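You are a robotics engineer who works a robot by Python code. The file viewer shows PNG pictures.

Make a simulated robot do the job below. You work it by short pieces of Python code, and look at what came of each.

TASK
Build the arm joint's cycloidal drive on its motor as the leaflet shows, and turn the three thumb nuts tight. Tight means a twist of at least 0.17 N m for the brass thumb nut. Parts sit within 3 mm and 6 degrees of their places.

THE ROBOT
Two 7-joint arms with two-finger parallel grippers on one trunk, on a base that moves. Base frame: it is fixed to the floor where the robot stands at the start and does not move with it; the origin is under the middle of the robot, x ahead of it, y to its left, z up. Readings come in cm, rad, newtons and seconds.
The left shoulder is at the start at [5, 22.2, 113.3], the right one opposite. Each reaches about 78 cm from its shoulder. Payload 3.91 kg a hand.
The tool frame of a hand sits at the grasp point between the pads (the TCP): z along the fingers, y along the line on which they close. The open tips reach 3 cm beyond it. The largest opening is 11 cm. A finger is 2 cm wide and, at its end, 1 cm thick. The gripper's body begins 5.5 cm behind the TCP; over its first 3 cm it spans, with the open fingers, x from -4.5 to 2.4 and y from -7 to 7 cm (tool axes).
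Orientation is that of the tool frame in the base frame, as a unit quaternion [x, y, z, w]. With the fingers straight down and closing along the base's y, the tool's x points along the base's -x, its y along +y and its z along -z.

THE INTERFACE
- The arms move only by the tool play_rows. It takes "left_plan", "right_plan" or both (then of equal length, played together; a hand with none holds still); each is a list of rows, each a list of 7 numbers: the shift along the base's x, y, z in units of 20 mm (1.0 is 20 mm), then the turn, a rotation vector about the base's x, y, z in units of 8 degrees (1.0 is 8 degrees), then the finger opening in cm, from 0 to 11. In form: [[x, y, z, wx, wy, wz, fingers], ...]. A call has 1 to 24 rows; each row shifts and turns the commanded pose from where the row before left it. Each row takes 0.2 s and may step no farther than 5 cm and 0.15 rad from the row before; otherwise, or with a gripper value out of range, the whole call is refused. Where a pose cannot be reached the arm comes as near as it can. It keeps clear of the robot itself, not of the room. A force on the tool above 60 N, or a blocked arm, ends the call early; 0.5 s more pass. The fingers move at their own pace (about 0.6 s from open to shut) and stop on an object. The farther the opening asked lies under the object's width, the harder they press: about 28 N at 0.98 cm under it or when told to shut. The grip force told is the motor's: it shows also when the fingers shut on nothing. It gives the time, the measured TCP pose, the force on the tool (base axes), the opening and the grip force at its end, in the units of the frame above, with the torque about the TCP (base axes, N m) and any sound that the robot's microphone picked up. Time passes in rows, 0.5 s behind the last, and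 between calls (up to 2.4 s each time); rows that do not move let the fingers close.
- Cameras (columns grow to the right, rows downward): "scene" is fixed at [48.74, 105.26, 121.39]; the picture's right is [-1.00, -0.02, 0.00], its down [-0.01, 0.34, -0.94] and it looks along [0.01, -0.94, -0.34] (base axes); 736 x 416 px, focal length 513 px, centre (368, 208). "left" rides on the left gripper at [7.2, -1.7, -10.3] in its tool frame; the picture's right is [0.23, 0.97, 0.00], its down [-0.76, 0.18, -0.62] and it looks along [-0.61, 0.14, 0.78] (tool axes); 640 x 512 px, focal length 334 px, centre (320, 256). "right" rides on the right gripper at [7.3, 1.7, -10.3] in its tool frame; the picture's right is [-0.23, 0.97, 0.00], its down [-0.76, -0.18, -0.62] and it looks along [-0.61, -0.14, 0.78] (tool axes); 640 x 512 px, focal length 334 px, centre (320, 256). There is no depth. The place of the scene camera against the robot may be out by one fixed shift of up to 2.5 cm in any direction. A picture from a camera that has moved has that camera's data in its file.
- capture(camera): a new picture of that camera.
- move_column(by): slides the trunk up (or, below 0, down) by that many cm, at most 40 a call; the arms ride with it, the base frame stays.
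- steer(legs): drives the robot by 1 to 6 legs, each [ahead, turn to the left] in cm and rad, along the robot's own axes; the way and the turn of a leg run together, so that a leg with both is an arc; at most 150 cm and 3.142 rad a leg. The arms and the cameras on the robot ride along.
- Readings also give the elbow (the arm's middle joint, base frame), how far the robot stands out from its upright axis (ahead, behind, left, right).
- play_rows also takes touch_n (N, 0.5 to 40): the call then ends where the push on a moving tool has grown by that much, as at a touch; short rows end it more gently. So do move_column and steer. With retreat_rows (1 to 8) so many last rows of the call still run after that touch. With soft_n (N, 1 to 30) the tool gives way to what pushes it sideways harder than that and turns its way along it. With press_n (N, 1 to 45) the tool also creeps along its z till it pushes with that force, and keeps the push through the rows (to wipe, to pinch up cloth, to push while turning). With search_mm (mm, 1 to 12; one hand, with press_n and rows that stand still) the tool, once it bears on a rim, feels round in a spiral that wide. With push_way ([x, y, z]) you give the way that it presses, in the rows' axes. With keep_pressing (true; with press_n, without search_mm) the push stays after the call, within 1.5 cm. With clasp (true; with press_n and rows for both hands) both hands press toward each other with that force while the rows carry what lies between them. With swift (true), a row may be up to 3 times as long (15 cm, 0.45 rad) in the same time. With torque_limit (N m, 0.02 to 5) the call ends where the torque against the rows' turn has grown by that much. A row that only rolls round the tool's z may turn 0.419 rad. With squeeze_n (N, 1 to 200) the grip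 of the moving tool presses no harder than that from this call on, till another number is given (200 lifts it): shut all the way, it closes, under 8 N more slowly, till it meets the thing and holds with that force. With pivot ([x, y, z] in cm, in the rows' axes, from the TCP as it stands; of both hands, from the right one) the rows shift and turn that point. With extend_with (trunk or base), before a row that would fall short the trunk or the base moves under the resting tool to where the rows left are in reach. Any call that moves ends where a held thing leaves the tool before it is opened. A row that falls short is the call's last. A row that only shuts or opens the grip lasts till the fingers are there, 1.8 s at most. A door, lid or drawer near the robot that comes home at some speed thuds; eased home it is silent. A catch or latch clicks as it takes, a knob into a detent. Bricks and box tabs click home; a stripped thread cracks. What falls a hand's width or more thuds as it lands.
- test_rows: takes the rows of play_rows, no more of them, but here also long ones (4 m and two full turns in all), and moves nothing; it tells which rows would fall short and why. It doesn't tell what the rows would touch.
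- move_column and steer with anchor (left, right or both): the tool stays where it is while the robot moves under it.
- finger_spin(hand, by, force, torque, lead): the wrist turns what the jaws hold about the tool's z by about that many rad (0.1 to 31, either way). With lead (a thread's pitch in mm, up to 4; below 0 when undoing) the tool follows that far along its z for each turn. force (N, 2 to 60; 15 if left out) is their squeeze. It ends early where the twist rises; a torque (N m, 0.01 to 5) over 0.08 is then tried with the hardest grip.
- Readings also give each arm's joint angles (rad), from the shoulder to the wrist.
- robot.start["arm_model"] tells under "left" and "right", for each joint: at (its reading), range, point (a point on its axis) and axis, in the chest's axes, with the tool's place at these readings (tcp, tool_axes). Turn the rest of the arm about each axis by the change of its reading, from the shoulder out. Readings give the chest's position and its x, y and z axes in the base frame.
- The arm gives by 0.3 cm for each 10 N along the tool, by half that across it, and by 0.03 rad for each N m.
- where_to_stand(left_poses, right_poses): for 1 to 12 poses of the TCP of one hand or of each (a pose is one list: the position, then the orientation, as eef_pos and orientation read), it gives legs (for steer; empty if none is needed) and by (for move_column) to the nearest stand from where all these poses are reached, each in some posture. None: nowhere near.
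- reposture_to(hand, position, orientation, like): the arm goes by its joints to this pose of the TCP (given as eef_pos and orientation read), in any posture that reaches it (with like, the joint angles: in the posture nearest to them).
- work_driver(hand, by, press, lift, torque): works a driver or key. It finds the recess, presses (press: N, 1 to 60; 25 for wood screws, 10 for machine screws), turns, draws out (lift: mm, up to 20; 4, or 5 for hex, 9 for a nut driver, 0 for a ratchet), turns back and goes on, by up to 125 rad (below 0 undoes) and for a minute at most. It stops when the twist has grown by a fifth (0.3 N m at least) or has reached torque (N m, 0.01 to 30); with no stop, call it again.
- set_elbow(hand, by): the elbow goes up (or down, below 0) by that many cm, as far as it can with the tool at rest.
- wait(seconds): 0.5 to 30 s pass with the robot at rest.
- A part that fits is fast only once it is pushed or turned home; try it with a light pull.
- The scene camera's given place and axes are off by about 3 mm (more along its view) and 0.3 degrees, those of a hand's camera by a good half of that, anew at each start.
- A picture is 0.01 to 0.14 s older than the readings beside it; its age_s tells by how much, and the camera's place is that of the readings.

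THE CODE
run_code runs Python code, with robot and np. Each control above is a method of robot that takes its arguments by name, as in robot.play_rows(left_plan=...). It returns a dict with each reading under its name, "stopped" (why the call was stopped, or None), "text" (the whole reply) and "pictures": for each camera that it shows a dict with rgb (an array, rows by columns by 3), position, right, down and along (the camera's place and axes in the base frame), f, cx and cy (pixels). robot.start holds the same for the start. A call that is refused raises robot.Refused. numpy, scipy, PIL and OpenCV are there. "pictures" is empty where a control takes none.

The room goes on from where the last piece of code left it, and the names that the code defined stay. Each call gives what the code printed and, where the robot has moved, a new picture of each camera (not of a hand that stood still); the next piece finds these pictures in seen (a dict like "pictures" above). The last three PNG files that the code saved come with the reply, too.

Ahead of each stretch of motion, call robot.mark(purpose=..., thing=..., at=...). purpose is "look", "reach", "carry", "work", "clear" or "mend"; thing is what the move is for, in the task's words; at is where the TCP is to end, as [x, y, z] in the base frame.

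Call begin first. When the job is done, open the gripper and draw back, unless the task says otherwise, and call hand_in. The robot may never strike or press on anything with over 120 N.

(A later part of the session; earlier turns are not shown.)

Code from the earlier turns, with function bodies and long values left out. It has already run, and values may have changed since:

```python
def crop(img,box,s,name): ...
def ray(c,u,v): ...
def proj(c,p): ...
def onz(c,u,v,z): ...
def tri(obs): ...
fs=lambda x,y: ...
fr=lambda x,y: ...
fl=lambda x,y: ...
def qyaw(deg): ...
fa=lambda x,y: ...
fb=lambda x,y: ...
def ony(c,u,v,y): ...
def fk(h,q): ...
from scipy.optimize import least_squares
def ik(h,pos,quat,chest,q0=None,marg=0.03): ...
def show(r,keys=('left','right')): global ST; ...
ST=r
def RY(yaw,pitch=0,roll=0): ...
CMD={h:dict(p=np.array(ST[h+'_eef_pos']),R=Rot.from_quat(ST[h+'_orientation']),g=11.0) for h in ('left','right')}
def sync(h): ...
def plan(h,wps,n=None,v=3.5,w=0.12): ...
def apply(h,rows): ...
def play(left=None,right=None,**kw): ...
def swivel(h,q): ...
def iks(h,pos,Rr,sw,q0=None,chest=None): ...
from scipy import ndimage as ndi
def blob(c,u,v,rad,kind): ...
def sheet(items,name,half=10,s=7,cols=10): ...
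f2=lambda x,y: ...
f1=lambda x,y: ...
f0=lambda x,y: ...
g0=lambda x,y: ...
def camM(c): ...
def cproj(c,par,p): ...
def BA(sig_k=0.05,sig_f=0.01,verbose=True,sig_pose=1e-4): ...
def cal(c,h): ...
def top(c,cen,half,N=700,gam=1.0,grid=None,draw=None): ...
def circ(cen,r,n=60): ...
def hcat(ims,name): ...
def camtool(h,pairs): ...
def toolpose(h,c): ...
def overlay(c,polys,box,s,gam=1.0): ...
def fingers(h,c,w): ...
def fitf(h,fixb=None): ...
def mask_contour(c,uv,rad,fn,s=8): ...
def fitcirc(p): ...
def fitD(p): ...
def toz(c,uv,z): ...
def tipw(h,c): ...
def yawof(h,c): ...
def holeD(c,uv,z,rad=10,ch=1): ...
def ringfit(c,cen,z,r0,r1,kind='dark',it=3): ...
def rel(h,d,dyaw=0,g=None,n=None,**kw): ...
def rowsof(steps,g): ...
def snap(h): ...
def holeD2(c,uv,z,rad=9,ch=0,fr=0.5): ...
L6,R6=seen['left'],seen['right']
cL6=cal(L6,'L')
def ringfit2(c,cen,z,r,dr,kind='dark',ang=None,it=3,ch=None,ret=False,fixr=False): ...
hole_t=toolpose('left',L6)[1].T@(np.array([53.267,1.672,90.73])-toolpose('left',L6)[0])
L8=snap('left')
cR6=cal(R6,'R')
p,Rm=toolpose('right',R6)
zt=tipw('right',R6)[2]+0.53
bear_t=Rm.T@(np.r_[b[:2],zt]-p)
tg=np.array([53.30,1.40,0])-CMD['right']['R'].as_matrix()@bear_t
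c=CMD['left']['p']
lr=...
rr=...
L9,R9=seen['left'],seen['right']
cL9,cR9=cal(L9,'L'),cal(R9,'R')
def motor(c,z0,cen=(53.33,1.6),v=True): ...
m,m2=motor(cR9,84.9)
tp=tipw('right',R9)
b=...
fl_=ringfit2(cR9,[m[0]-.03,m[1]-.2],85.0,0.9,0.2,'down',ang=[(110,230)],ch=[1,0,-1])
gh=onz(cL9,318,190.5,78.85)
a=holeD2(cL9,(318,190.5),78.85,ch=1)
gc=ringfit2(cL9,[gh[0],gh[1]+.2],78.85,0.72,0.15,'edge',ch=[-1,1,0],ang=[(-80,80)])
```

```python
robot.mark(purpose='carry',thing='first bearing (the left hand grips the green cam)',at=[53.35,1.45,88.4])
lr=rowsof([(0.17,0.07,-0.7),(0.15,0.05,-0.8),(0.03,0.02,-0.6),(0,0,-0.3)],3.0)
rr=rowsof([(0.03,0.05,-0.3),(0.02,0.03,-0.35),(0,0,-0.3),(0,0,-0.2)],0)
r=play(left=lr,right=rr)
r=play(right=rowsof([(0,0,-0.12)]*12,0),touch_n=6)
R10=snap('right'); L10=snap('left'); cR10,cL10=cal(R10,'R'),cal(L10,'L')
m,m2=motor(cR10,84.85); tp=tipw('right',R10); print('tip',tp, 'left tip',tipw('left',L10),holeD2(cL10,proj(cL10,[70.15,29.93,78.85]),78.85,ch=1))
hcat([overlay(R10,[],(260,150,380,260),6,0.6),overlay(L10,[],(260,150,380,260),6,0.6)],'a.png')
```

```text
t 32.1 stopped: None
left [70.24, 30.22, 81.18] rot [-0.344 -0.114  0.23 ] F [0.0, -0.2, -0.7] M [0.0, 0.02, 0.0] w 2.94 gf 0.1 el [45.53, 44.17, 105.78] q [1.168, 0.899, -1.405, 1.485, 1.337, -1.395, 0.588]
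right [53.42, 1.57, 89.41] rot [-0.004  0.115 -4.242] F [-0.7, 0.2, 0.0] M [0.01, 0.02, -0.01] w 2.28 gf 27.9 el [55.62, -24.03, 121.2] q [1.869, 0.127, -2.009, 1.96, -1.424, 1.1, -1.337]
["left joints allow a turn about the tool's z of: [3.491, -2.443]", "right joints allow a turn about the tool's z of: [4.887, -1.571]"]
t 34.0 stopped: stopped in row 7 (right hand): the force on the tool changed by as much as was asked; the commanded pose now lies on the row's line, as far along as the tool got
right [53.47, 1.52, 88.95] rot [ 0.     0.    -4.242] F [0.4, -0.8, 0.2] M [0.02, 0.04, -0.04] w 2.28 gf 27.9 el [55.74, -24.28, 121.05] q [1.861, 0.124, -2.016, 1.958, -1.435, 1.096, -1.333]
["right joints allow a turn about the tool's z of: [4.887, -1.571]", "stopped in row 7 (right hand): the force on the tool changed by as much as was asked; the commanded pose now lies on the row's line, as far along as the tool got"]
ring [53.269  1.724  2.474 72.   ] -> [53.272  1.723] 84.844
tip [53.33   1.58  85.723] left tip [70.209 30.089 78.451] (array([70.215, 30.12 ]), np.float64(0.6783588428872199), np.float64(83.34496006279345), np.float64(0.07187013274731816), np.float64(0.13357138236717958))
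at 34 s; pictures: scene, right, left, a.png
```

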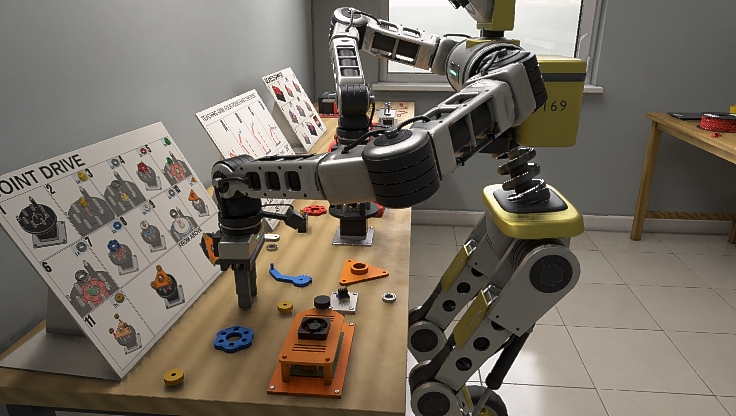

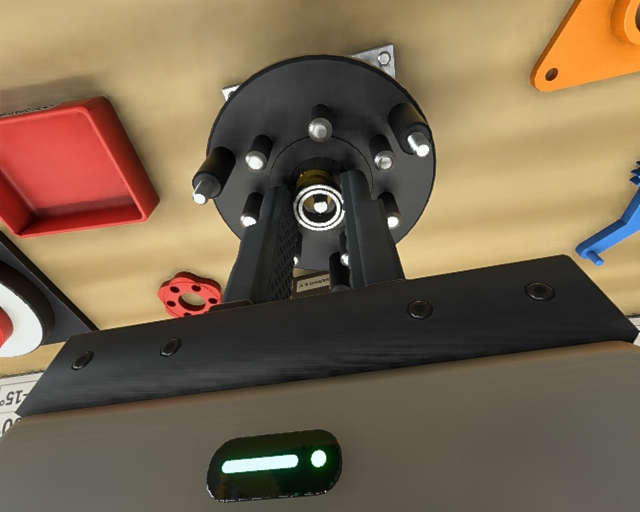

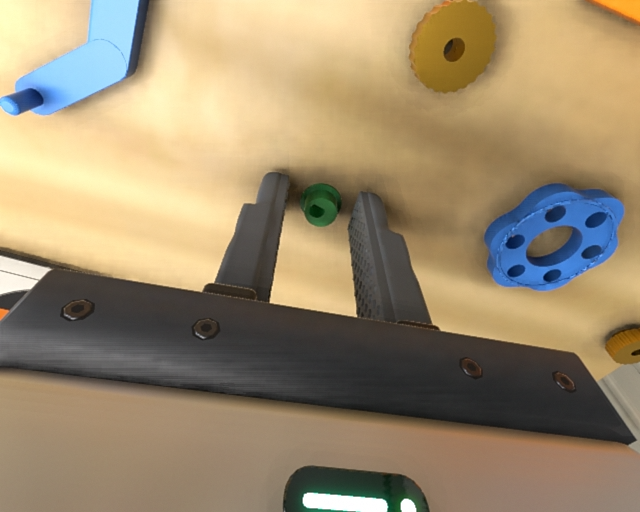

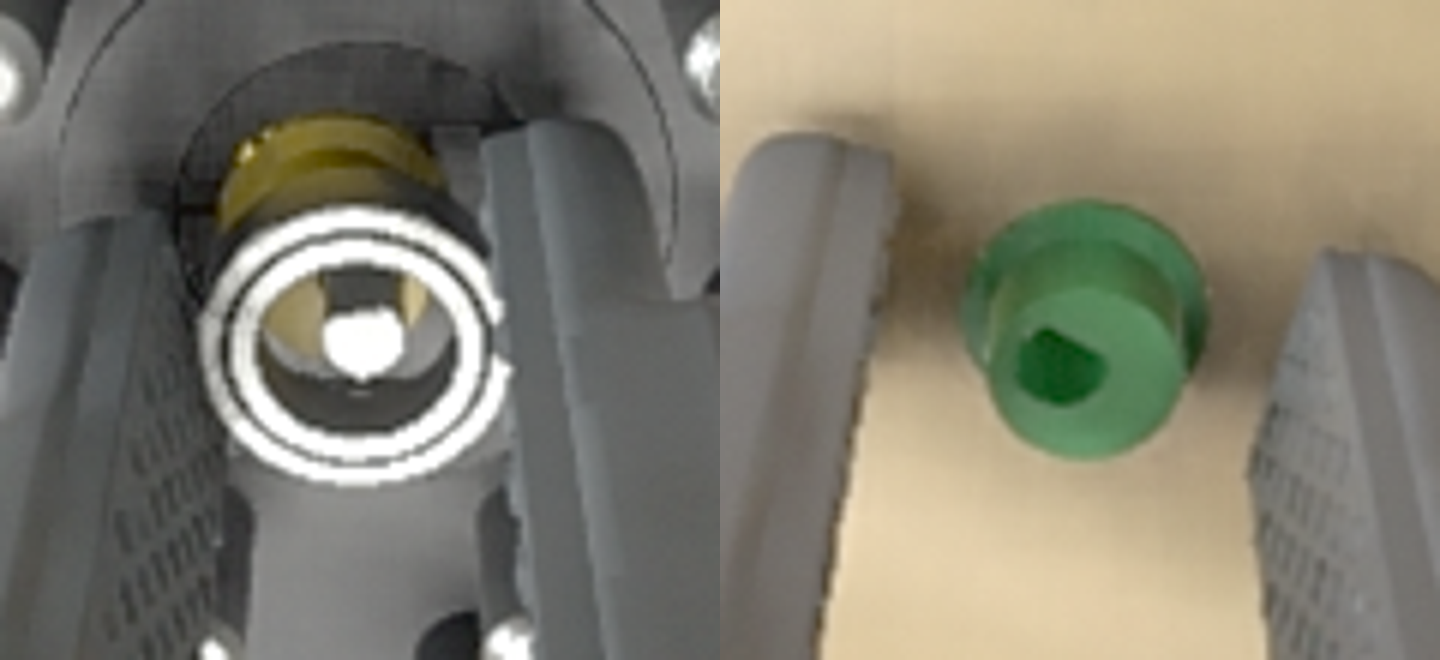

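```python
b=ringfit2(cR10,tp,tp[2]+0.38,0.985,0.2); b=ringfit2(cR10,b,tp[2]+0.38,0.985,0.1); print(b,'cam',m2[:2]+[-.035,-.197])
r=play(left=rowsof([(0,0.02,-0.08),(0,0,0),(0,0,0)],0)[:1]+rowsof([(0,0,0)],0),right=rowsof([(-0.07,0,0.03),(0,0,0)],0))
r=play(right=rowsof([(0,0,0)]*2,0),press_n=10,search_mm=2)
R11=snap('right'); cR11=cal(R11,'R'); m,m2=motor(cR11,84.85); tp=tipw('right',R11); print('tip',tp)
L11=snap('left')
hcat([overlay(R11,[],(260,150,380,260),6,0.6),overlay(L11,[],(260,150,380,260),6,0.6)],'a.png')
```

```text
[53.357  1.678  0.983 67.   ] cam [53.237  1.526]
t 34.8 stopped: None
left [70.19, 30.24, 81.18] rot [-0.344 -0.114  0.23 ] F [0.1, -0.3, 0.4] M [0.0, 0.04, -0.01] w 1.33 gf 27.7 el [45.53, 44.17, 105.78] q [1.168, 0.901, -1.405, 1.487, 1.337, -1.395, 0.588]
right [53.35, 1.44, 89.04] rot [-0.004  0.115 -4.242] F [-0.5, 0.3, -0.1] M [0.01, -0.04, -0.05] w 2.28 gf 28.0 el [55.74, -24.28, 121.05] q [1.861, 0.124, -2.014, 1.96, -1.435, 1.096, -1.33]
["left joints allow a turn about the tool's z of: [3.491, -2.443]", "right joints allow a turn about the tool's z of: [4.887, -1.571]"]
t 39.3 stopped: stopped in row 2 (right hand): it sank and bears again, or is held from two sides; the commanded pose is now the measured one
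right [53.14, 1.49, 88.09] rot [-0.225 -0.123 -4.242] F [-0.2, -0.6, 0.5] M [-0.03, 0.0, 0.02] w 2.28 gf 27.6 el [55.78, -24.04, 120.58] q [1.845, 0.119, -2.028, 1.967, -1.466, 1.084, -1.309]
["right joints allow a turn about the tool's z of: [4.712, -1.571]", 'the right tool went since the first touch: [-0.23, -0.06, -0.83]', 'stopped in row 2 (right hand): it sank and bears again, or is held from two sides; the commanded pose is now the measured one']
ring [53.312  1.637  2.468 70.   ] -> [53.333  1.631] 84.811
tip [53.041  1.436 84.89 ]
at 39 s; pictures: scene, right, left, a.png
```

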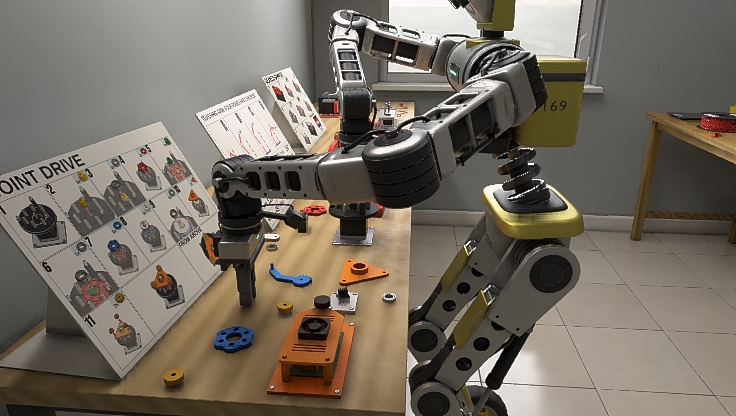

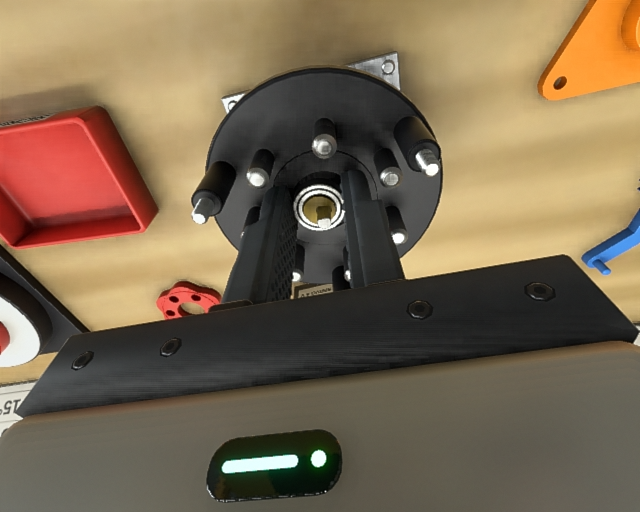

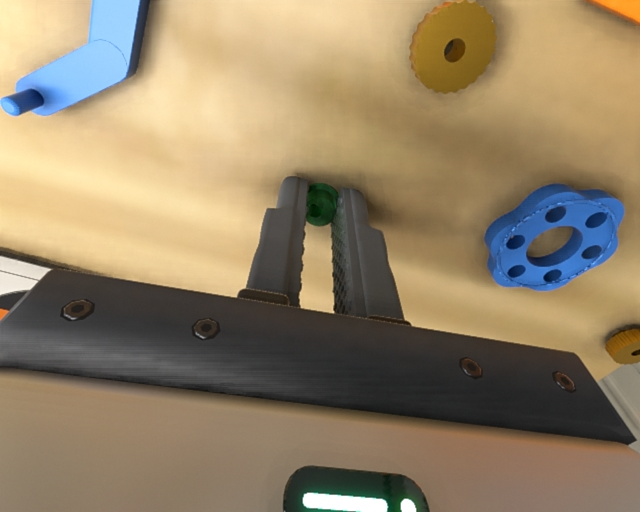

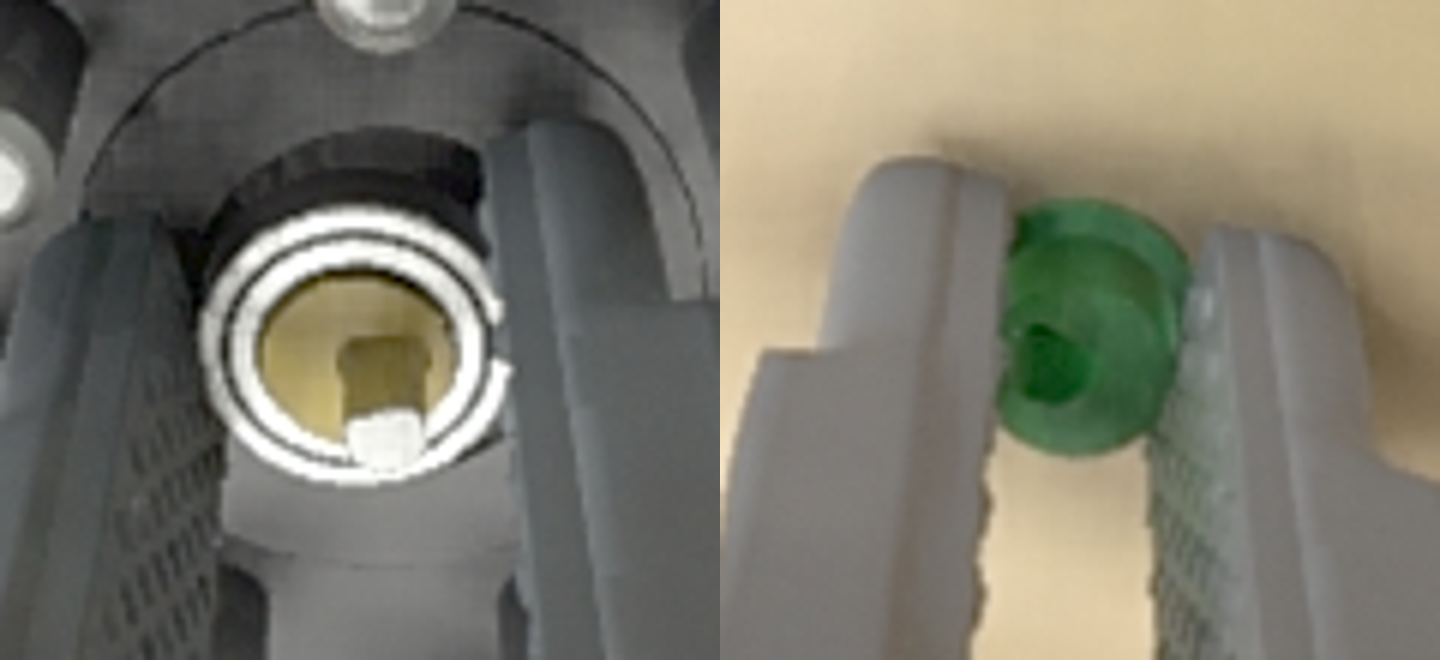

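```python
def zfor(c,uv,xy):
    o,d=ray(c,*uv); t=((np.array(xy)-o[:2])@d[:2])/(d[:2]@d[:2]); return o+t*d
print('shaft top',zfor(cR11,(260+385/6-.5,150+440/6-.5),m2[:2]),'cam top',zfor(cR11,(260+385/6-.5,150+365/6-.5),m2[:2]))
print('bearing top',zfor(cR11,(260+358/6-.5,150+352/6-.5),m2[:2]+[-.035,-.197]))
ims=[]
for z in (85.27,85.65):
    cc=onz(cR11,260+358/6-.5,150+352/6-.5,z); ims.append(top(cR11,cc,1.6,grid=.2,gam=.7,draw=[circ(cc,r) for r in (.75,.985,1.2)]))
hcat(ims,'a.png')
cR6=cal(R6,'R'); rd=onz(cR6,388.5,171,78.5); print(rd, onz(cL6,50,95,78.65))
hcat([top(cR6,rd,3.8,grid=1),top(cL6,onz(cL6,50,95,78.65),3.8,grid=1)],'b.png')
bd=onz(cL9,526,220,78.65); print(bd)
hcat([top(cL9,bd,3.8,grid=1),top(cal(L11,'L'),bd,3.8,grid=1)],'c.png')
```

```text
shaft top [53.331  1.623 86.617] cam top [53.333  1.63  85.596]
bearing top [53.297  1.43  85.364]
[ 63.621 -13.697  78.5  ] [ 63.756 -13.821  78.65 ]
[69.402 41.208 78.65 ]
at 39 s; pictures: a.png, b.png, c.png
```

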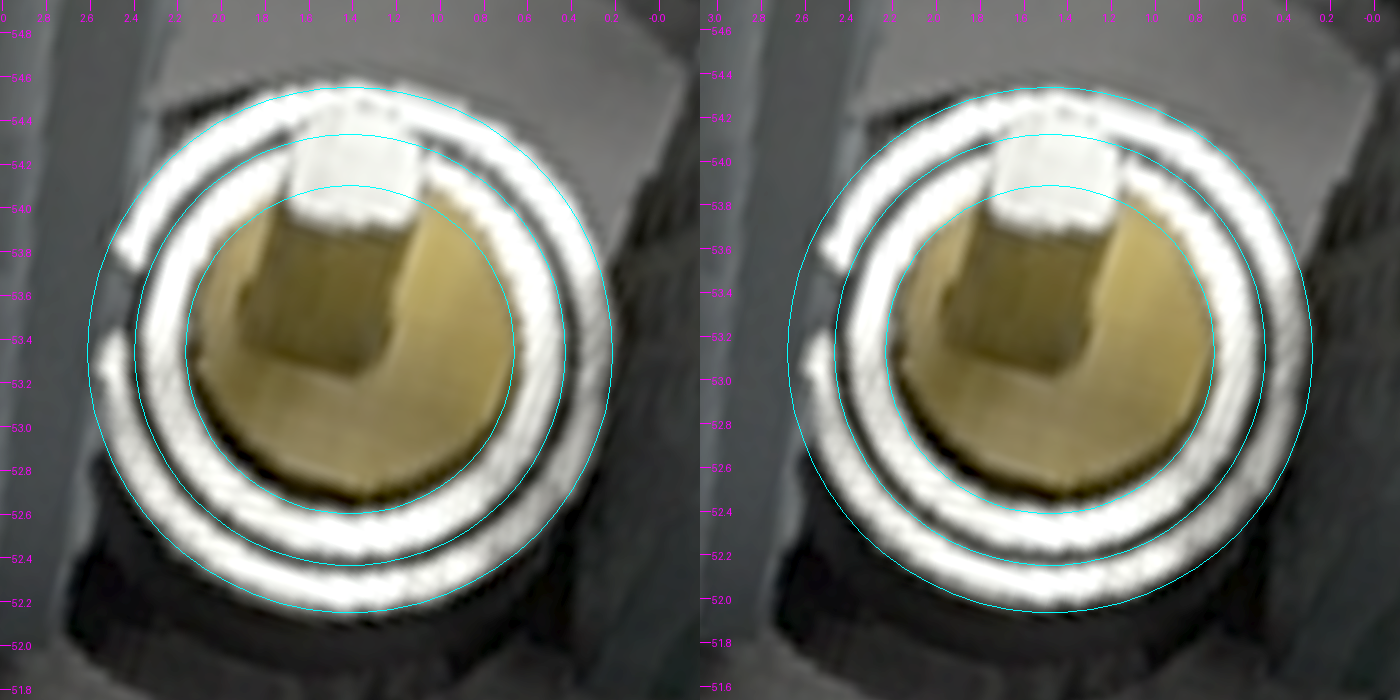

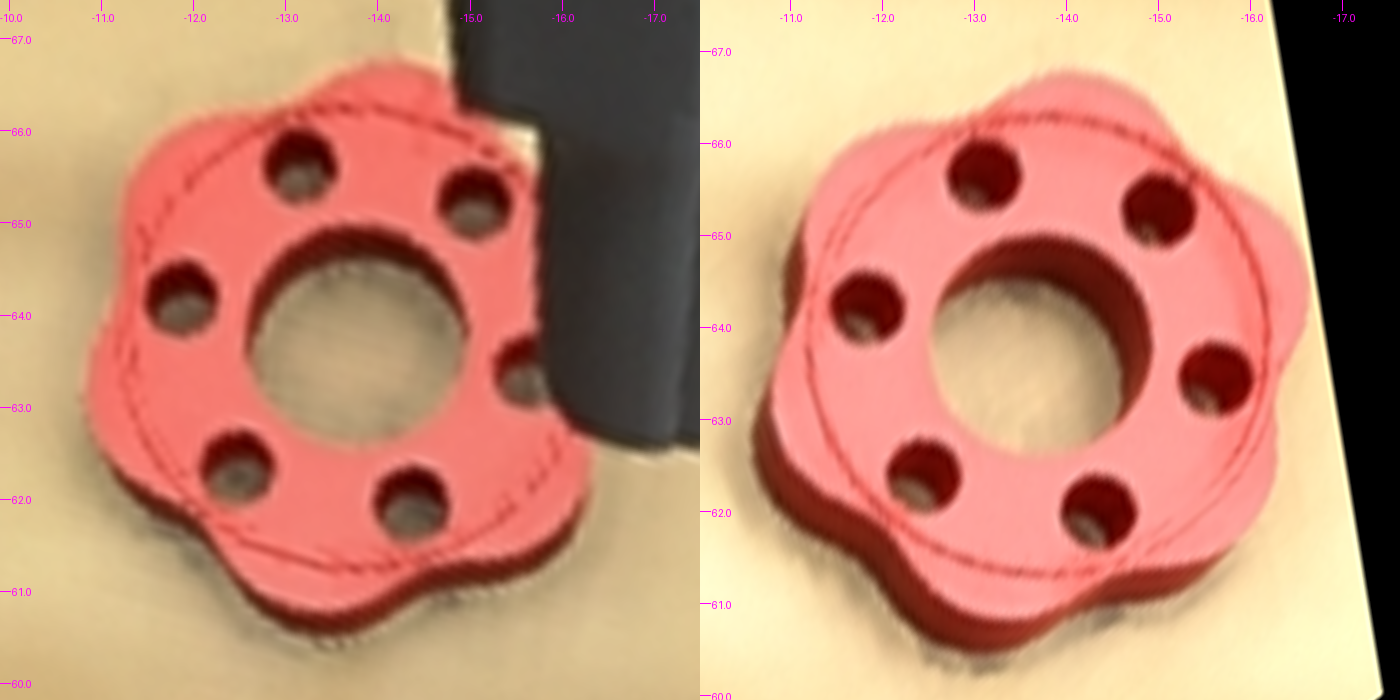

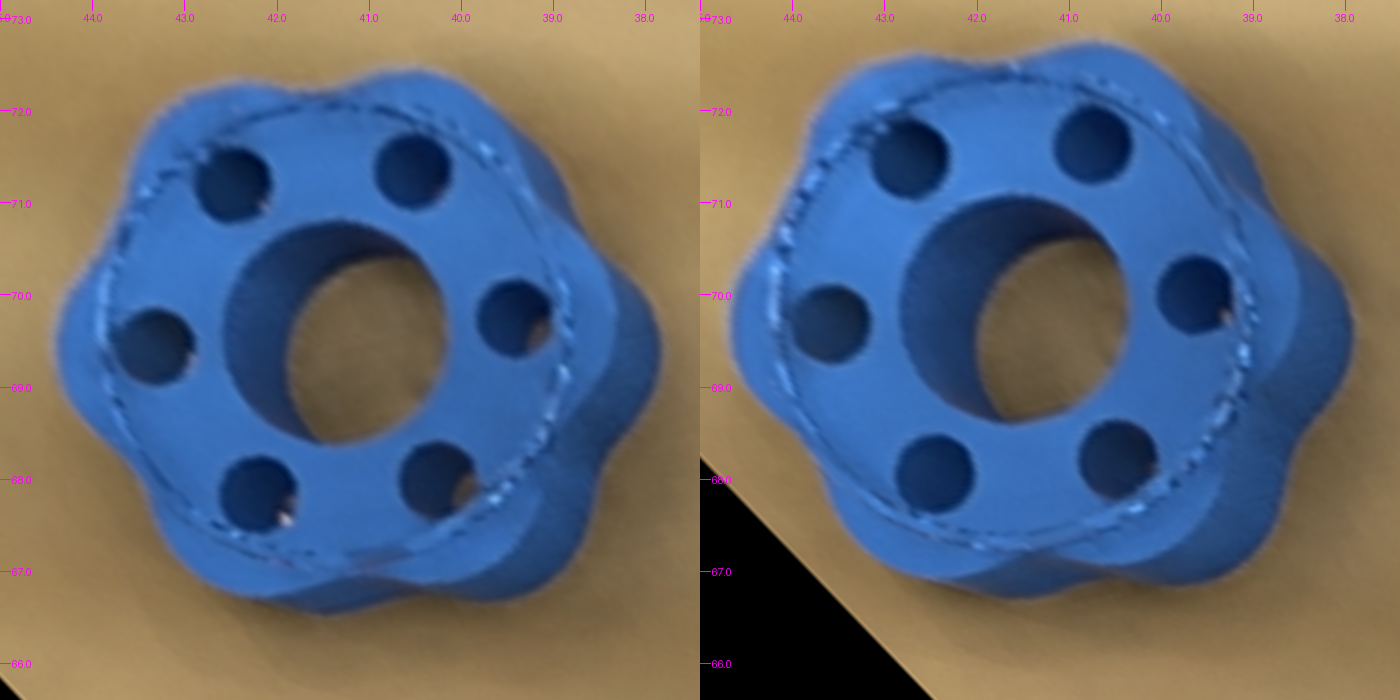

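```python
def discfit(c,cen,z,ang0,show=None):
    """centre, hole-circle radius and hole angle from the 6 holes + bore"""
    pts=[]
    for k in range(6):
        a=np.radians(ang0+60*k); q=np.array(cen[:2])+2.0*np.array([np.cos(a),np.sin(a)])
        try:
            x=ringfit2(c,q,z,0.41,0.2,'up',it=2); x=ringfit2(c,x,z,0.41,0.08,'up',it=2)
            if x[3]>60 and abs(x[2]-.41)<.04: pts.append((k,*x))
        except Exception as e: pass
    pts=np.array(pts)
    f=lambda x:np.r_[x[0]+x[2]*np.cos(x[3]+np.radians(60*pts[:,0]))-pts[:,1],x[1]+x[2]*np.sin(x[3]+np.radians(60*pts[:,0]))-pts[:,2]]
    s=least_squares(f,[*cen[:2],2,np.radians(ang0)]); return s.x[:2],s.x[2],np.degrees(s.x[3]),len(pts),s.fun.std(),pts[:,3].mean()
def profile(e=0.2,Rp=3.3,rp=0.43,n=720):
    t=np.linspace(0,2*np.pi,n,endpoint=False); z=Rp*np.exp(1j*t)+e*np.exp(7j*t); dz=1j*Rp*np.exp(1j*t)+7j*e*np.exp(7j*t)
    return z+rp*1j*dz/abs(dz)   # lobe at angle 0
def prof_xy(cen,ang,**k): z=profile(**k)*np.exp(1j*np.radians(ang)); return np.c_[z.real+cen[0],z.imag+cen[1]]
def lobefit(c,cen,z,ang0,ch,sel=None):
    g=c['rgb'].astype(np.float32)@np.array(ch,np.float32); best=[]
    def score(x):
        a=prof_xy(x[:2],x[2],rp=x[3]-0.03);b=prof_xy(x[:2],x[2],rp=x[3]+0.03)
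        v=[ndi.map_coordinates(g,proj(c,np.c_[q,np.full(len(q),z)])[:,::-1].T,order=1) for q in (a,b)]
        return -np.mean(abs(v[1]-v[0]))
    from scipy.optimize import minimize
    s=minimize(lambda y:score([cen[0],cen[1],y[0]*10,y[1]]),[ang0/10,0.45],method='Nelder-Mead',options=dict(initial_simplex=[[ang0/10,.45],[ang0/10+.2,.45],[ang0/10,.5]])); return s.x[0]*10,s.x[1]
a=discfit(cR6,[63.72,-13.77],78.45,18); print('red R6',a,lobefit(cR6,a[0],78.45,-7,[1,-1,0]))
a2=discfit(cL6,[63.8,-13.75],78.6,18); lb=lobefit(cL6,a2[0],78.6,-7,[1,-1,0]); print('red L6',a2,lb)
a3=discfit(cL9,[69.6,41.35],78.65,34); lb3=lobefit(cL9,a3[0],78.65,32,[-1,0,1]); print('blue L9',a3,lb3)
hcat([top(cL6,[*a2[0],78.6],3.6,grid=1,draw=[prof_xy(a2[0],lb[0],rp=lb[1])]),top(cL9,[*a3[0],78.65],3.6,grid=1,draw=[prof_xy(a3[0],lb3[0],rp=lb3[1])])],'a.png')
# studs and posts from R2 / L6 / R9
MCxy=np.array([53.33,1.6]); PH0=8.8
pinxy=MCxy+3.3*np.c_[np.cos(np.radians(PH0+360/7*np.arange(7))),np.sin(np.radians(PH0+360/7*np.arange(7)))]
postxy=MCxy+4.75*np.c_[np.cos(np.radians(-4.1+120*np.arange(3))),np.sin(np.radians(-4.1+120*np.arange(3)))]
def search(theta):
    lob=(7*PH0-theta)/6+30; cen=MCxy+0.2*np.array([np.cos(np.radians(theta)),np.sin(np.radians(theta))]); pf=prof_xy([0,0],lob); out=[]
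    for al in np.arange(0,180,2.):
        ax=np.array([np.cos(np.radians(al)),np.sin(np.radians(al))]); lat=np.array([-ax[1],ax[0]]); A=pf@ax;B=pf@lat
        for s in np.arange(-1.0,1.01,0.05):
            m=abs(B-s)<=1.0; cl=[];ct=[];cp=[]
            for sg in (1,-1):
                i=np.argmax(np.where(m,sg*A,-9)); f=sg*A[i]; ct.append(B[i])
                def dist(q,th): return np.hypot(np.maximum(abs((q-cen)@lat-s)-1.0,0),np.maximum(abs(sg*((q-cen)@ax)-(f+th/2))-th/2,0))
                cl.append((dist(pinxy,1.3)-.4).min()); cp.append((dist(postxy,1.3)-.55).min())
            out.append((min(cl+cp),al,s,min(cl),min(cp),ct[0],ct[1]))
    out=np.array(sorted(out,reverse=True)); print('lobe',lob%60); 
    seen_=set()
    for o in out[:400]:
        if o[1] not in seen_ and o[0]>-0.02: seen_.add(o[1]); print(o)
search(260); search(80)
```

```text
red R6 (array([ 63.798, -13.761]), np.float64(1.9366594928901548), np.float64(18.24026959939961), 6, np.float64(0.003709898672310871), np.float64(0.4088770580294485)) (np.float64(-11.89800775772892), np.float64(0.4586736272205597))
red L6 (array([ 63.854, -13.752]), np.float64(1.9298806079387945), np.float64(18.55162199869714), 6, np.float64(0.005775166946139969), np.float64(0.4017253119445747)) (np.float64(-11.631509080844529), np.float64(0.4715012117211521))
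blue L9 (array([69.588, 41.365]), np.float64(1.9519251685371375), np.float64(34.54543616332268), 6, np.float64(0.005874159627488364), np.float64(0.4184283921932394)) (np.float64(34.652176587534996), np.float64(0.4540886532963668))
lobe 56.93333333333334
[  0.087 122.      0.8     0.087   0.122  -0.149   0.149]
[  0.087 120.      1.      0.087   0.156   0.018   0.103]
[  0.056 124.      0.65    0.056   0.121  -0.226   0.226]
[  0.03  118.      1.      0.03    0.062   0.004   0.027]
[  0.029 102.     -0.95    0.029   0.613   0.033  -0.463]
[ -0.002 100.     -0.8    -0.002   0.603   0.184  -0.538]
[ -0.014 174.      1.     -0.     -0.014   0.096   0.025]
lobe 26.933333333333334
[ 0.118 24.     0.75   0.118  1.603  0.096 -0.096]
[ 0.092 94.    -1.     0.092  1.27  -0.226 -0.011]
[ 0.085 22.     0.6    0.085  1.309  0.142 -0.142]
[ 0.06  96.    -0.85   0.06   0.972 -0.272  0.124]
[ 0.059 26.     1.     0.059  1.98   0.019  0.011]
[ 0.043 98.    -0.7    0.043  0.672 -0.348  0.288]
[  0.011 176.      0.9     0.011   0.038   0.942   0.877]
[ 0.009 44.    -1.     0.009  0.093 -0.545 -0.014]
[  0.002 126.      0.9     0.002   0.105   0.659  -0.095]
[ 0.001 28.     0.95   0.001  1.78  -0.027  0.027]
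[-0.005 46.    -0.85  -0.005  0.112 -0.591  0.129]
[-0.01  92.    -1.    -0.01   1.416 -0.149 -0.001]
[ -0.011 128.      1.     -0.011   0.33    0.584   0.004]
[-0.019 20.     0.6   -0.019  1.163  0.219 -0.219]
at 39 s; pictures: a.png
```

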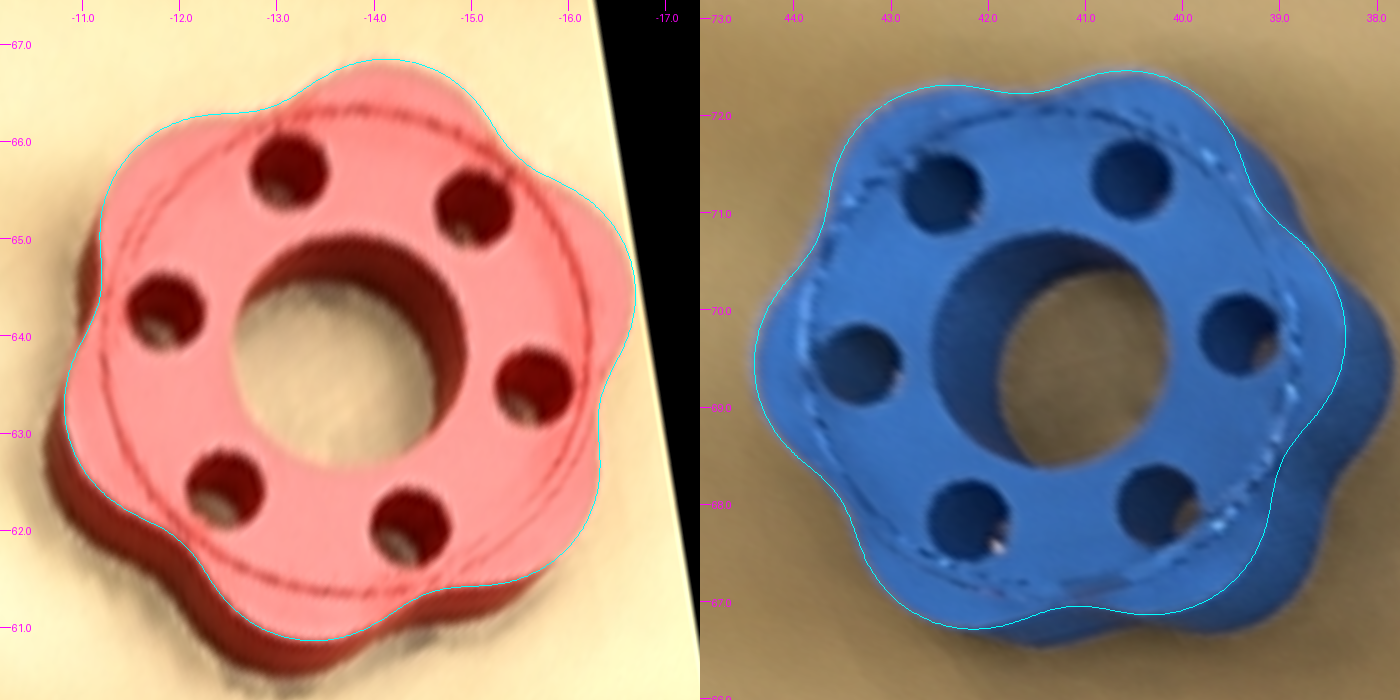

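```python
robot.mark(purpose='clear',thing='first bearing',at=[57.5,-3.5,93.5])
c=CMD['right']['p']
r0=rowsof([(0.1,0,0.05)],3.0); CMDs=dict(CMD['right']); apply('right',r0)
rr=plan('right',[(c+[0.1,0,3.0],RY(-4.2),3.0),(c+[1.0,-1.0,5.2],RY(-6),4.5),([57.5,-3.5,93.8],RY(-11.7),7.3)],n=7); CMD['right']=CMDs
r=play(right=r0+rr)
R12=snap('right'); cR12=cal(R12,'R'); m,m2=motor(cR12,84.8)
b=ringfit2(cR12,m[:2]+[-.035,-.197],85.4,0.975,0.12); print(b,b[:2]-m[:2],np.degrees(np.arctan2(*(b[:2]-m[:2])[::-1]))%360)
hcat([top(cR12,[m[0],m[1],85.4],1.8,grid=.2,gam=.7,draw=[circ(b,b[2])]),top(cR12,[m[0],m[1],86.62],4,grid=1,gam=.7,draw=[circ(q-MCxy+m[:2],.25) for q in pinxy])],'a.png')
print(swivel('right',ST['right_joint angles']))
q1=iks('right',np.array([63.75,-13.75,84.3]),RY(-11.7),45); print(q1)
q0=np.array(ST['right_joint angles'])
for t in np.linspace(0,1,6): 
    p,Rm,pts=fk('right',q0+(q1[0]-q0)*t); print(p+ST['chest position'],Rm[:,2],pts[3]+ST['chest position'])
```

```text
t 41.3 stopped: None
right [57.51, -3.45, 93.9] rot [  0.102   0.126 -11.592] F [-0.2, 0.0, 0.2] M [0.05, -0.01, -0.02] w 7.31 gf 0.1 el [53.92, -30.51, 122.84] q [1.936, 0.344, -1.967, 1.967, -1.339, 1.199, -1.428]
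["right joints allow a turn about the tool's z of: [4.887, -1.571]"]
ring [53.311  1.449  2.498 86.   ] -> [53.286  1.431] 84.983
[ 53.278   1.283   0.997 144.   ] [-0.032 -0.166] 258.9371891668321
24.735463864266368
(array([ 1.982,  0.378, -2.474,  1.823, -1.283,  0.794, -1.791]), np.float64(0.0), array([ 53.394, -32.026, 123.094]), np.float64(45.0))
[57.565 -3.561 93.881] [-0.     0.004 -1.   ] [ 54.012 -30.5   122.815]
[58.757 -4.996 91.738] [-0.016  0.005 -1.   ] [ 53.911 -30.776 122.859]
[59.992 -6.728 89.682] [-0.024  0.006 -1.   ] [ 53.799 -31.067 122.907]
[61.251 -8.763 87.738] [-0.023  0.007 -1.   ] [ 53.676 -31.374 122.961]
[ 62.511 -11.105  85.934] [-0.015  0.005 -1.   ] [ 53.541 -31.694 123.023]
[ 63.75 -13.75  84.3 ] [-0.  0. -1.] [ 53.394 -32.026 123.094]
at 41 s; pictures: scene, right, a.png
```

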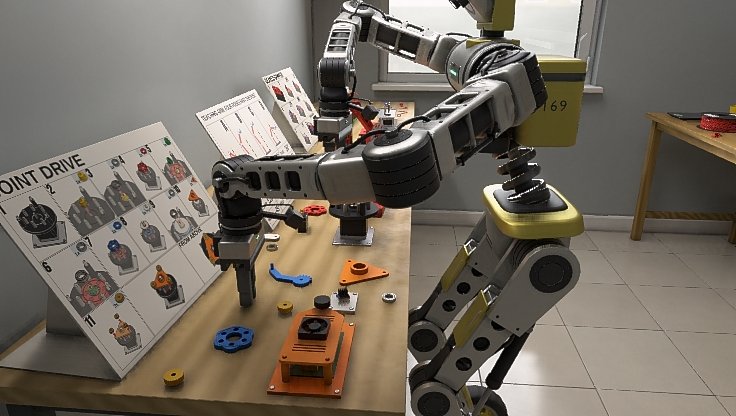

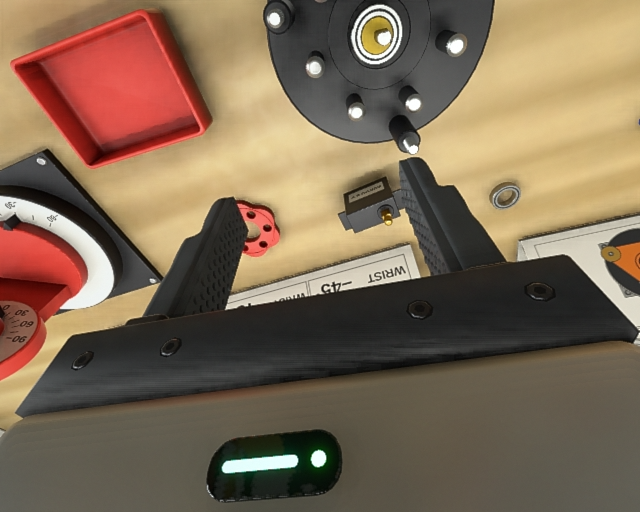

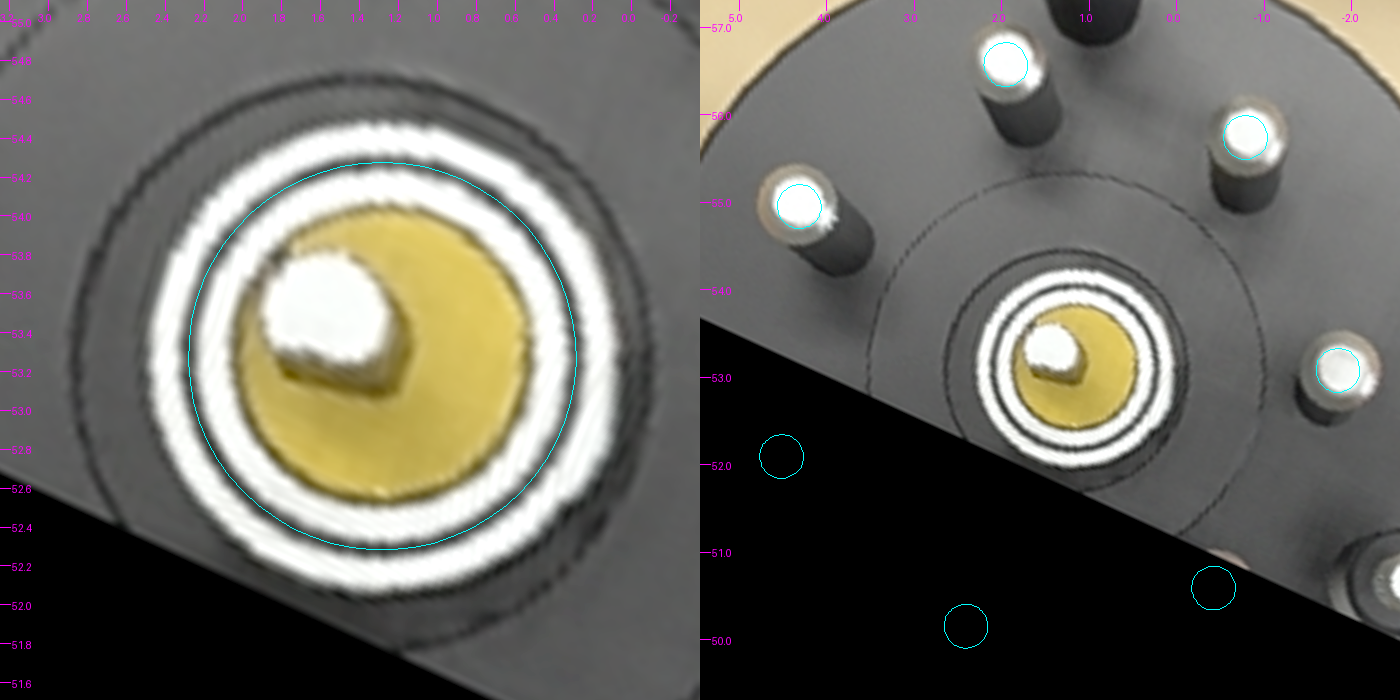

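```python
robot.mark(purpose='reach',thing='red disc',at=[63.8,-13.75,81.5])
q1=iks('right',np.array([63.8,-13.75,83.2]),RY(-11.7),42)[0]
r=robot.reposture_to(hand='right',position=[63.8,-13.75,83.2],orientation=qyaw(-11.7),like=[float(x) for x in q1]); show(r,['right'])
CMD['right'].update(p=np.array([63.8,-13.75,83.2]),R=RY(-11.7))
R13=snap('right'); cR13=cal(R13,'R'); print('tip',tipw('right',R13),yawof('right',R13))
for z in (78.4,78.55,78.7): print(z,discfit(cR13,[63.8,-13.76],z,18.3))
a=discfit(cR13,[63.8,-13.76],78.55,18.3)
top(cR13,[*a[0],78.55],4.5,N=900,grid=1,gam=.7,draw=[prof_xy(a[0],a[2]-30,rp=.46)]).save('a.png')
```

```text
t 42.6 stopped: None
right [63.8, -13.83, 83.2] rot [  0.      0.    -11.706] F [-0.3, -0.1, 0.3] M [-0.02, 0.0, -0.02] w 7.31 gf 0.1 el [53.33, -34.12, 119.89] q [1.864, 0.463, -2.342, 1.806, -1.421, 0.901, -1.751]
tip [ 63.837 -13.897  79.989] [  0.053   0.131 -11.852]
78.4 (array([ 63.945, -13.807]), np.float64(1.9542546961332947), np.float64(18.21758821748683), 6, np.float64(0.001846298920668883), np.float64(0.424856022478852))
78.55 (array([ 63.878, -13.776]), np.float64(1.9345725453180307), np.float64(18.211317645881604), 6, np.float64(0.001825032527786944), np.float64(0.42055617565610853))
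78.7 (array([ 63.81 , -13.745]), np.float64(1.9151596693094173), np.float64(18.211901883865416), 6, np.float64(0.0021437472663953083), np.float64(0.41621596926407595))
at 43 s; pictures: scene, right, a.png
```

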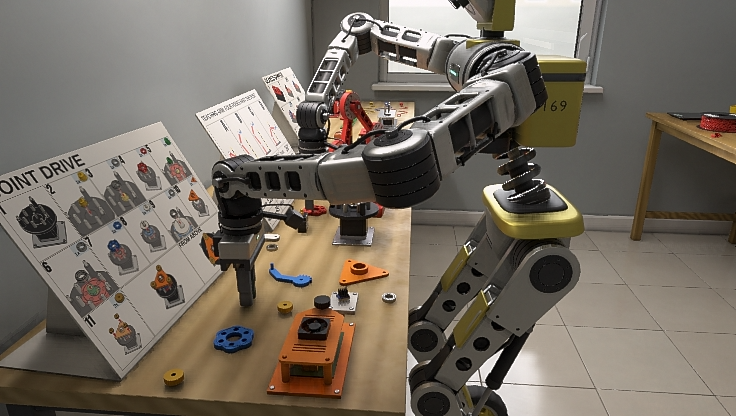

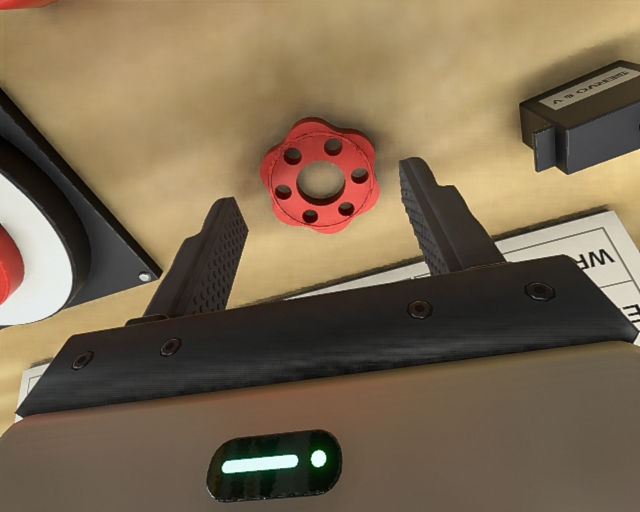

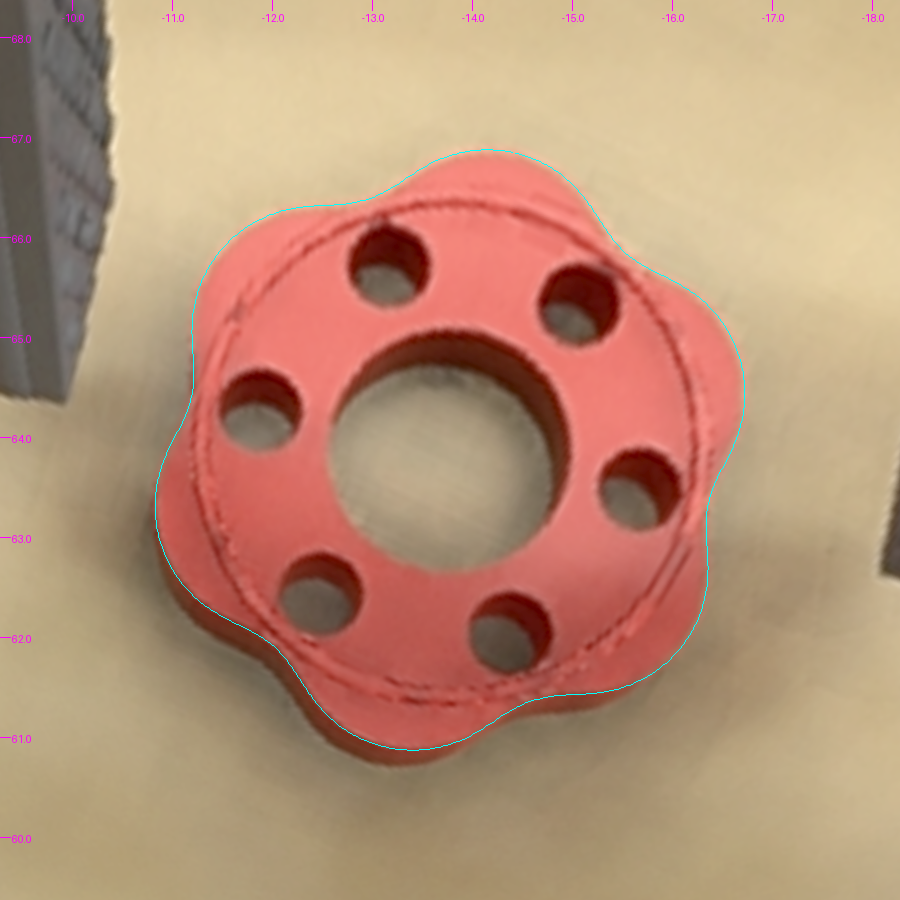

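```python
r=play(right=rowsof([(0.02,0.06,-0.6),(0.02,0.05,-0.6),(0,0,-0.4),(0,0,-0.17)],6.6)+rowsof([(0,0,0)],6.4)+rowsof([(0,0,0)],0))
R14=snap('right'); cR14=cal(R14,'R'); tp=tipw('right',R14); print('tip',tp,yawof('right',R14))
def discin(h,c,ang,dz0=0.35,HR=1.935):
    cc=cal(c,h[0].upper()); tp=tipw(h,c); z=tp[2]+dz0; cen=tp[:2]
    for i in range(2):
        a=discfit(cc,cen,z,ang); k=HR/a[1]; o=cc['position']; z=o[2]-(o[2]-z)*k; cen=o[:2]+(a[0]-o[:2])*k; ang=a[2]
    print('disc',a,'centre',cen,'z',round(z,3),'above tip',round(z-tp[2],3)); return np.r_[cen,z],ang
dc,ang=discin('right',R14,18.2)
top(cR14,dc,4.5,N=900,grid=1,gam=.7,draw=[prof_xy(dc,ang-30,rp=.46)]).save('a.png')
```

```text
t 45.2 stopped: None
right [63.91, -13.59, 81.48] rot [  0.      0.    -11.706] F [0.1, 0.0, 0.5] M [0.03, 0.0, 0.03] w 5.46 gf 27.9 el [53.72, -35.0, 116.55] q [1.759, 0.499, -2.25, 1.784, -1.517, 0.963, -1.726]
["right joints allow a turn about the tool's z of: [4.712, -1.222]"]
tip [ 63.779 -13.604  78.335] [  0.177  -0.025 -11.836]
disc (array([ 63.805, -13.596]), np.float64(1.9344522293453026), np.float64(18.251548061834693), 6, np.float64(0.0019514240862440841), np.float64(0.42246991803660866)) centre [ 63.806 -13.597] z 78.616 above tip 0.281
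at 45 s; pictures: scene, right, a.png
```

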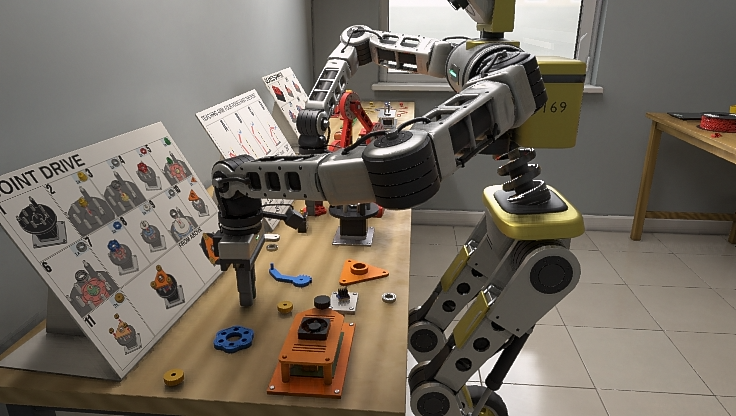

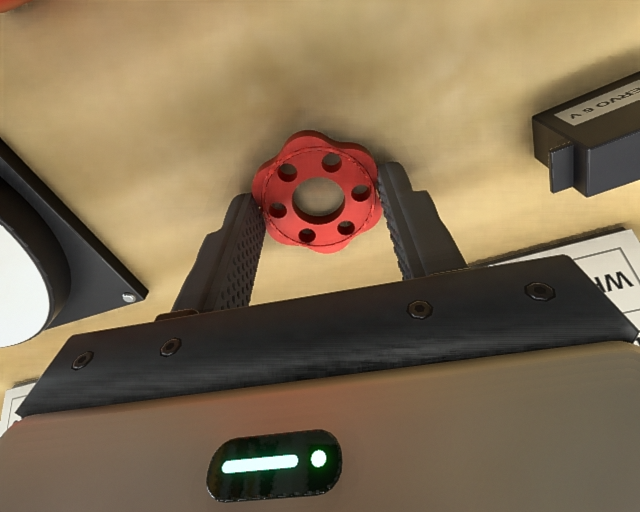

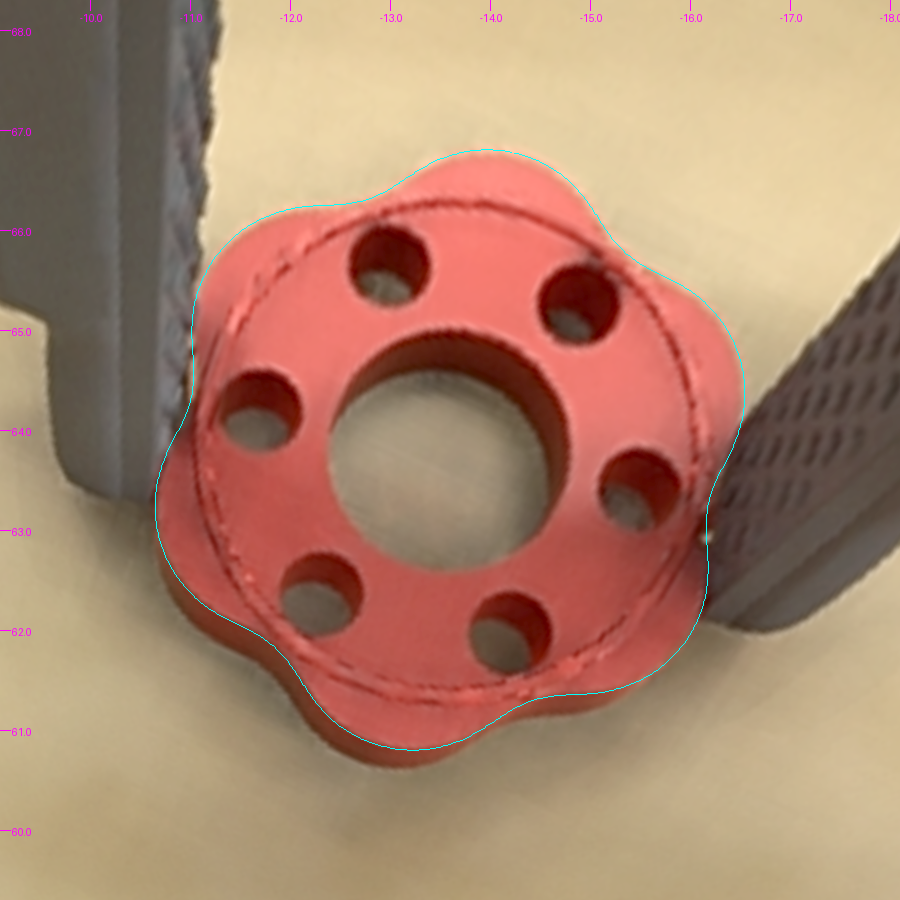

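```python
p,Rm=toolpose('right',R14); disc_t=Rm.T@(dc-p); print(disc_t)
yaw=-11.7+(26.95-ang); tg=np.array([53.295,1.40,0])-RY(yaw).as_matrix()@disc_t
robot.mark(purpose='carry',thing='red disc',at=[tg[0],tg[1],90])
c=CMD['right']['p']
rr=plan('right',[(c+[-0.3,0.5,5],RY(-11),0),([60,-8.5,93],RY(-8),0),([tg[0]+.4,tg[1]-.7,93.3],RY(yaw),0),([tg[0],tg[1],90.9],RY(yaw),0)],n=13)
r=play(right=rr)
R15=snap('right'); cR15=cal(R15,'R'); dc,ang=discin('right',R15,26.9,0.28); print(tipw('right',R15))
def rimfit(c,cen,z): 
    x=ringfit2(c,cen,z,5.43,0.35,'up',ch=[1,0,0]); return ringfit2(c,x,z,x[2],0.12,'up',ch=[1,0,0])
for nm,c in (('R9',cR9),('R10',cR10),('R11',cR11)):
    m,m2=motor(c,84.82,v=False); x=rimfit(c,m,84.82); print(nm,m,m2,x,x[:2]-m[:2])
print('R15',rimfit(cR15,MCxy,84.82))
m,m2=motor(cR15,84.82)
overlay(cR15,[np.c_[circ(q,.25),np.full(60,86.62)] for q in pinxy]+[np.c_[circ(MCxy,2.475),np.full(60,84.82)]],(190,40,450,290),5,0.6).save('a.png')
```

```text
[-0.037  0.016  2.841]
t 48.3 stopped: None
right [53.12, 1.34, 90.87] rot [ 0.223  0.235 -3.207] F [0.0, -0.2, 0.1] M [-0.04, -0.03, 0.01] w 5.46 gf 27.3 el [55.37, -24.81, 122.05] q [1.887, 0.152, -1.977, 1.984, -1.403, 1.124, -1.356]
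["right joints allow a turn about the tool's z of: [5.061, -1.571]"]
disc (array([53.14 ,  1.239]), np.float64(1.9347758747108683), np.float64(26.806523513735304), 6, np.float64(0.0018193753500762794), np.float64(0.41936433376608306)) centre [53.141  1.239] z 87.871 above tip 0.25
[53.097  1.235 87.621]
R9 [53.33   1.598 84.82 ] [53.366  1.587 84.74 ] [ 53.23    1.629   5.387 107.   ] [-0.1    0.032]
R10 [53.278  1.721 84.82 ] [53.278  1.721 84.82 ] [53.143  1.762  5.365 99.   ] [-0.136  0.041]
R11 [53.331  1.633 84.82 ] [53.333  1.632 84.816] [ 53.186   1.663   5.37  102.   ] [-0.145  0.03 ]
R15 [ 53.245   1.618   5.406 108.   ]
ring [53.305  1.622  2.445 37.   ] -> [53.396  1.6  ] 84.615
at 48 s; pictures: scene, right, a.png
```

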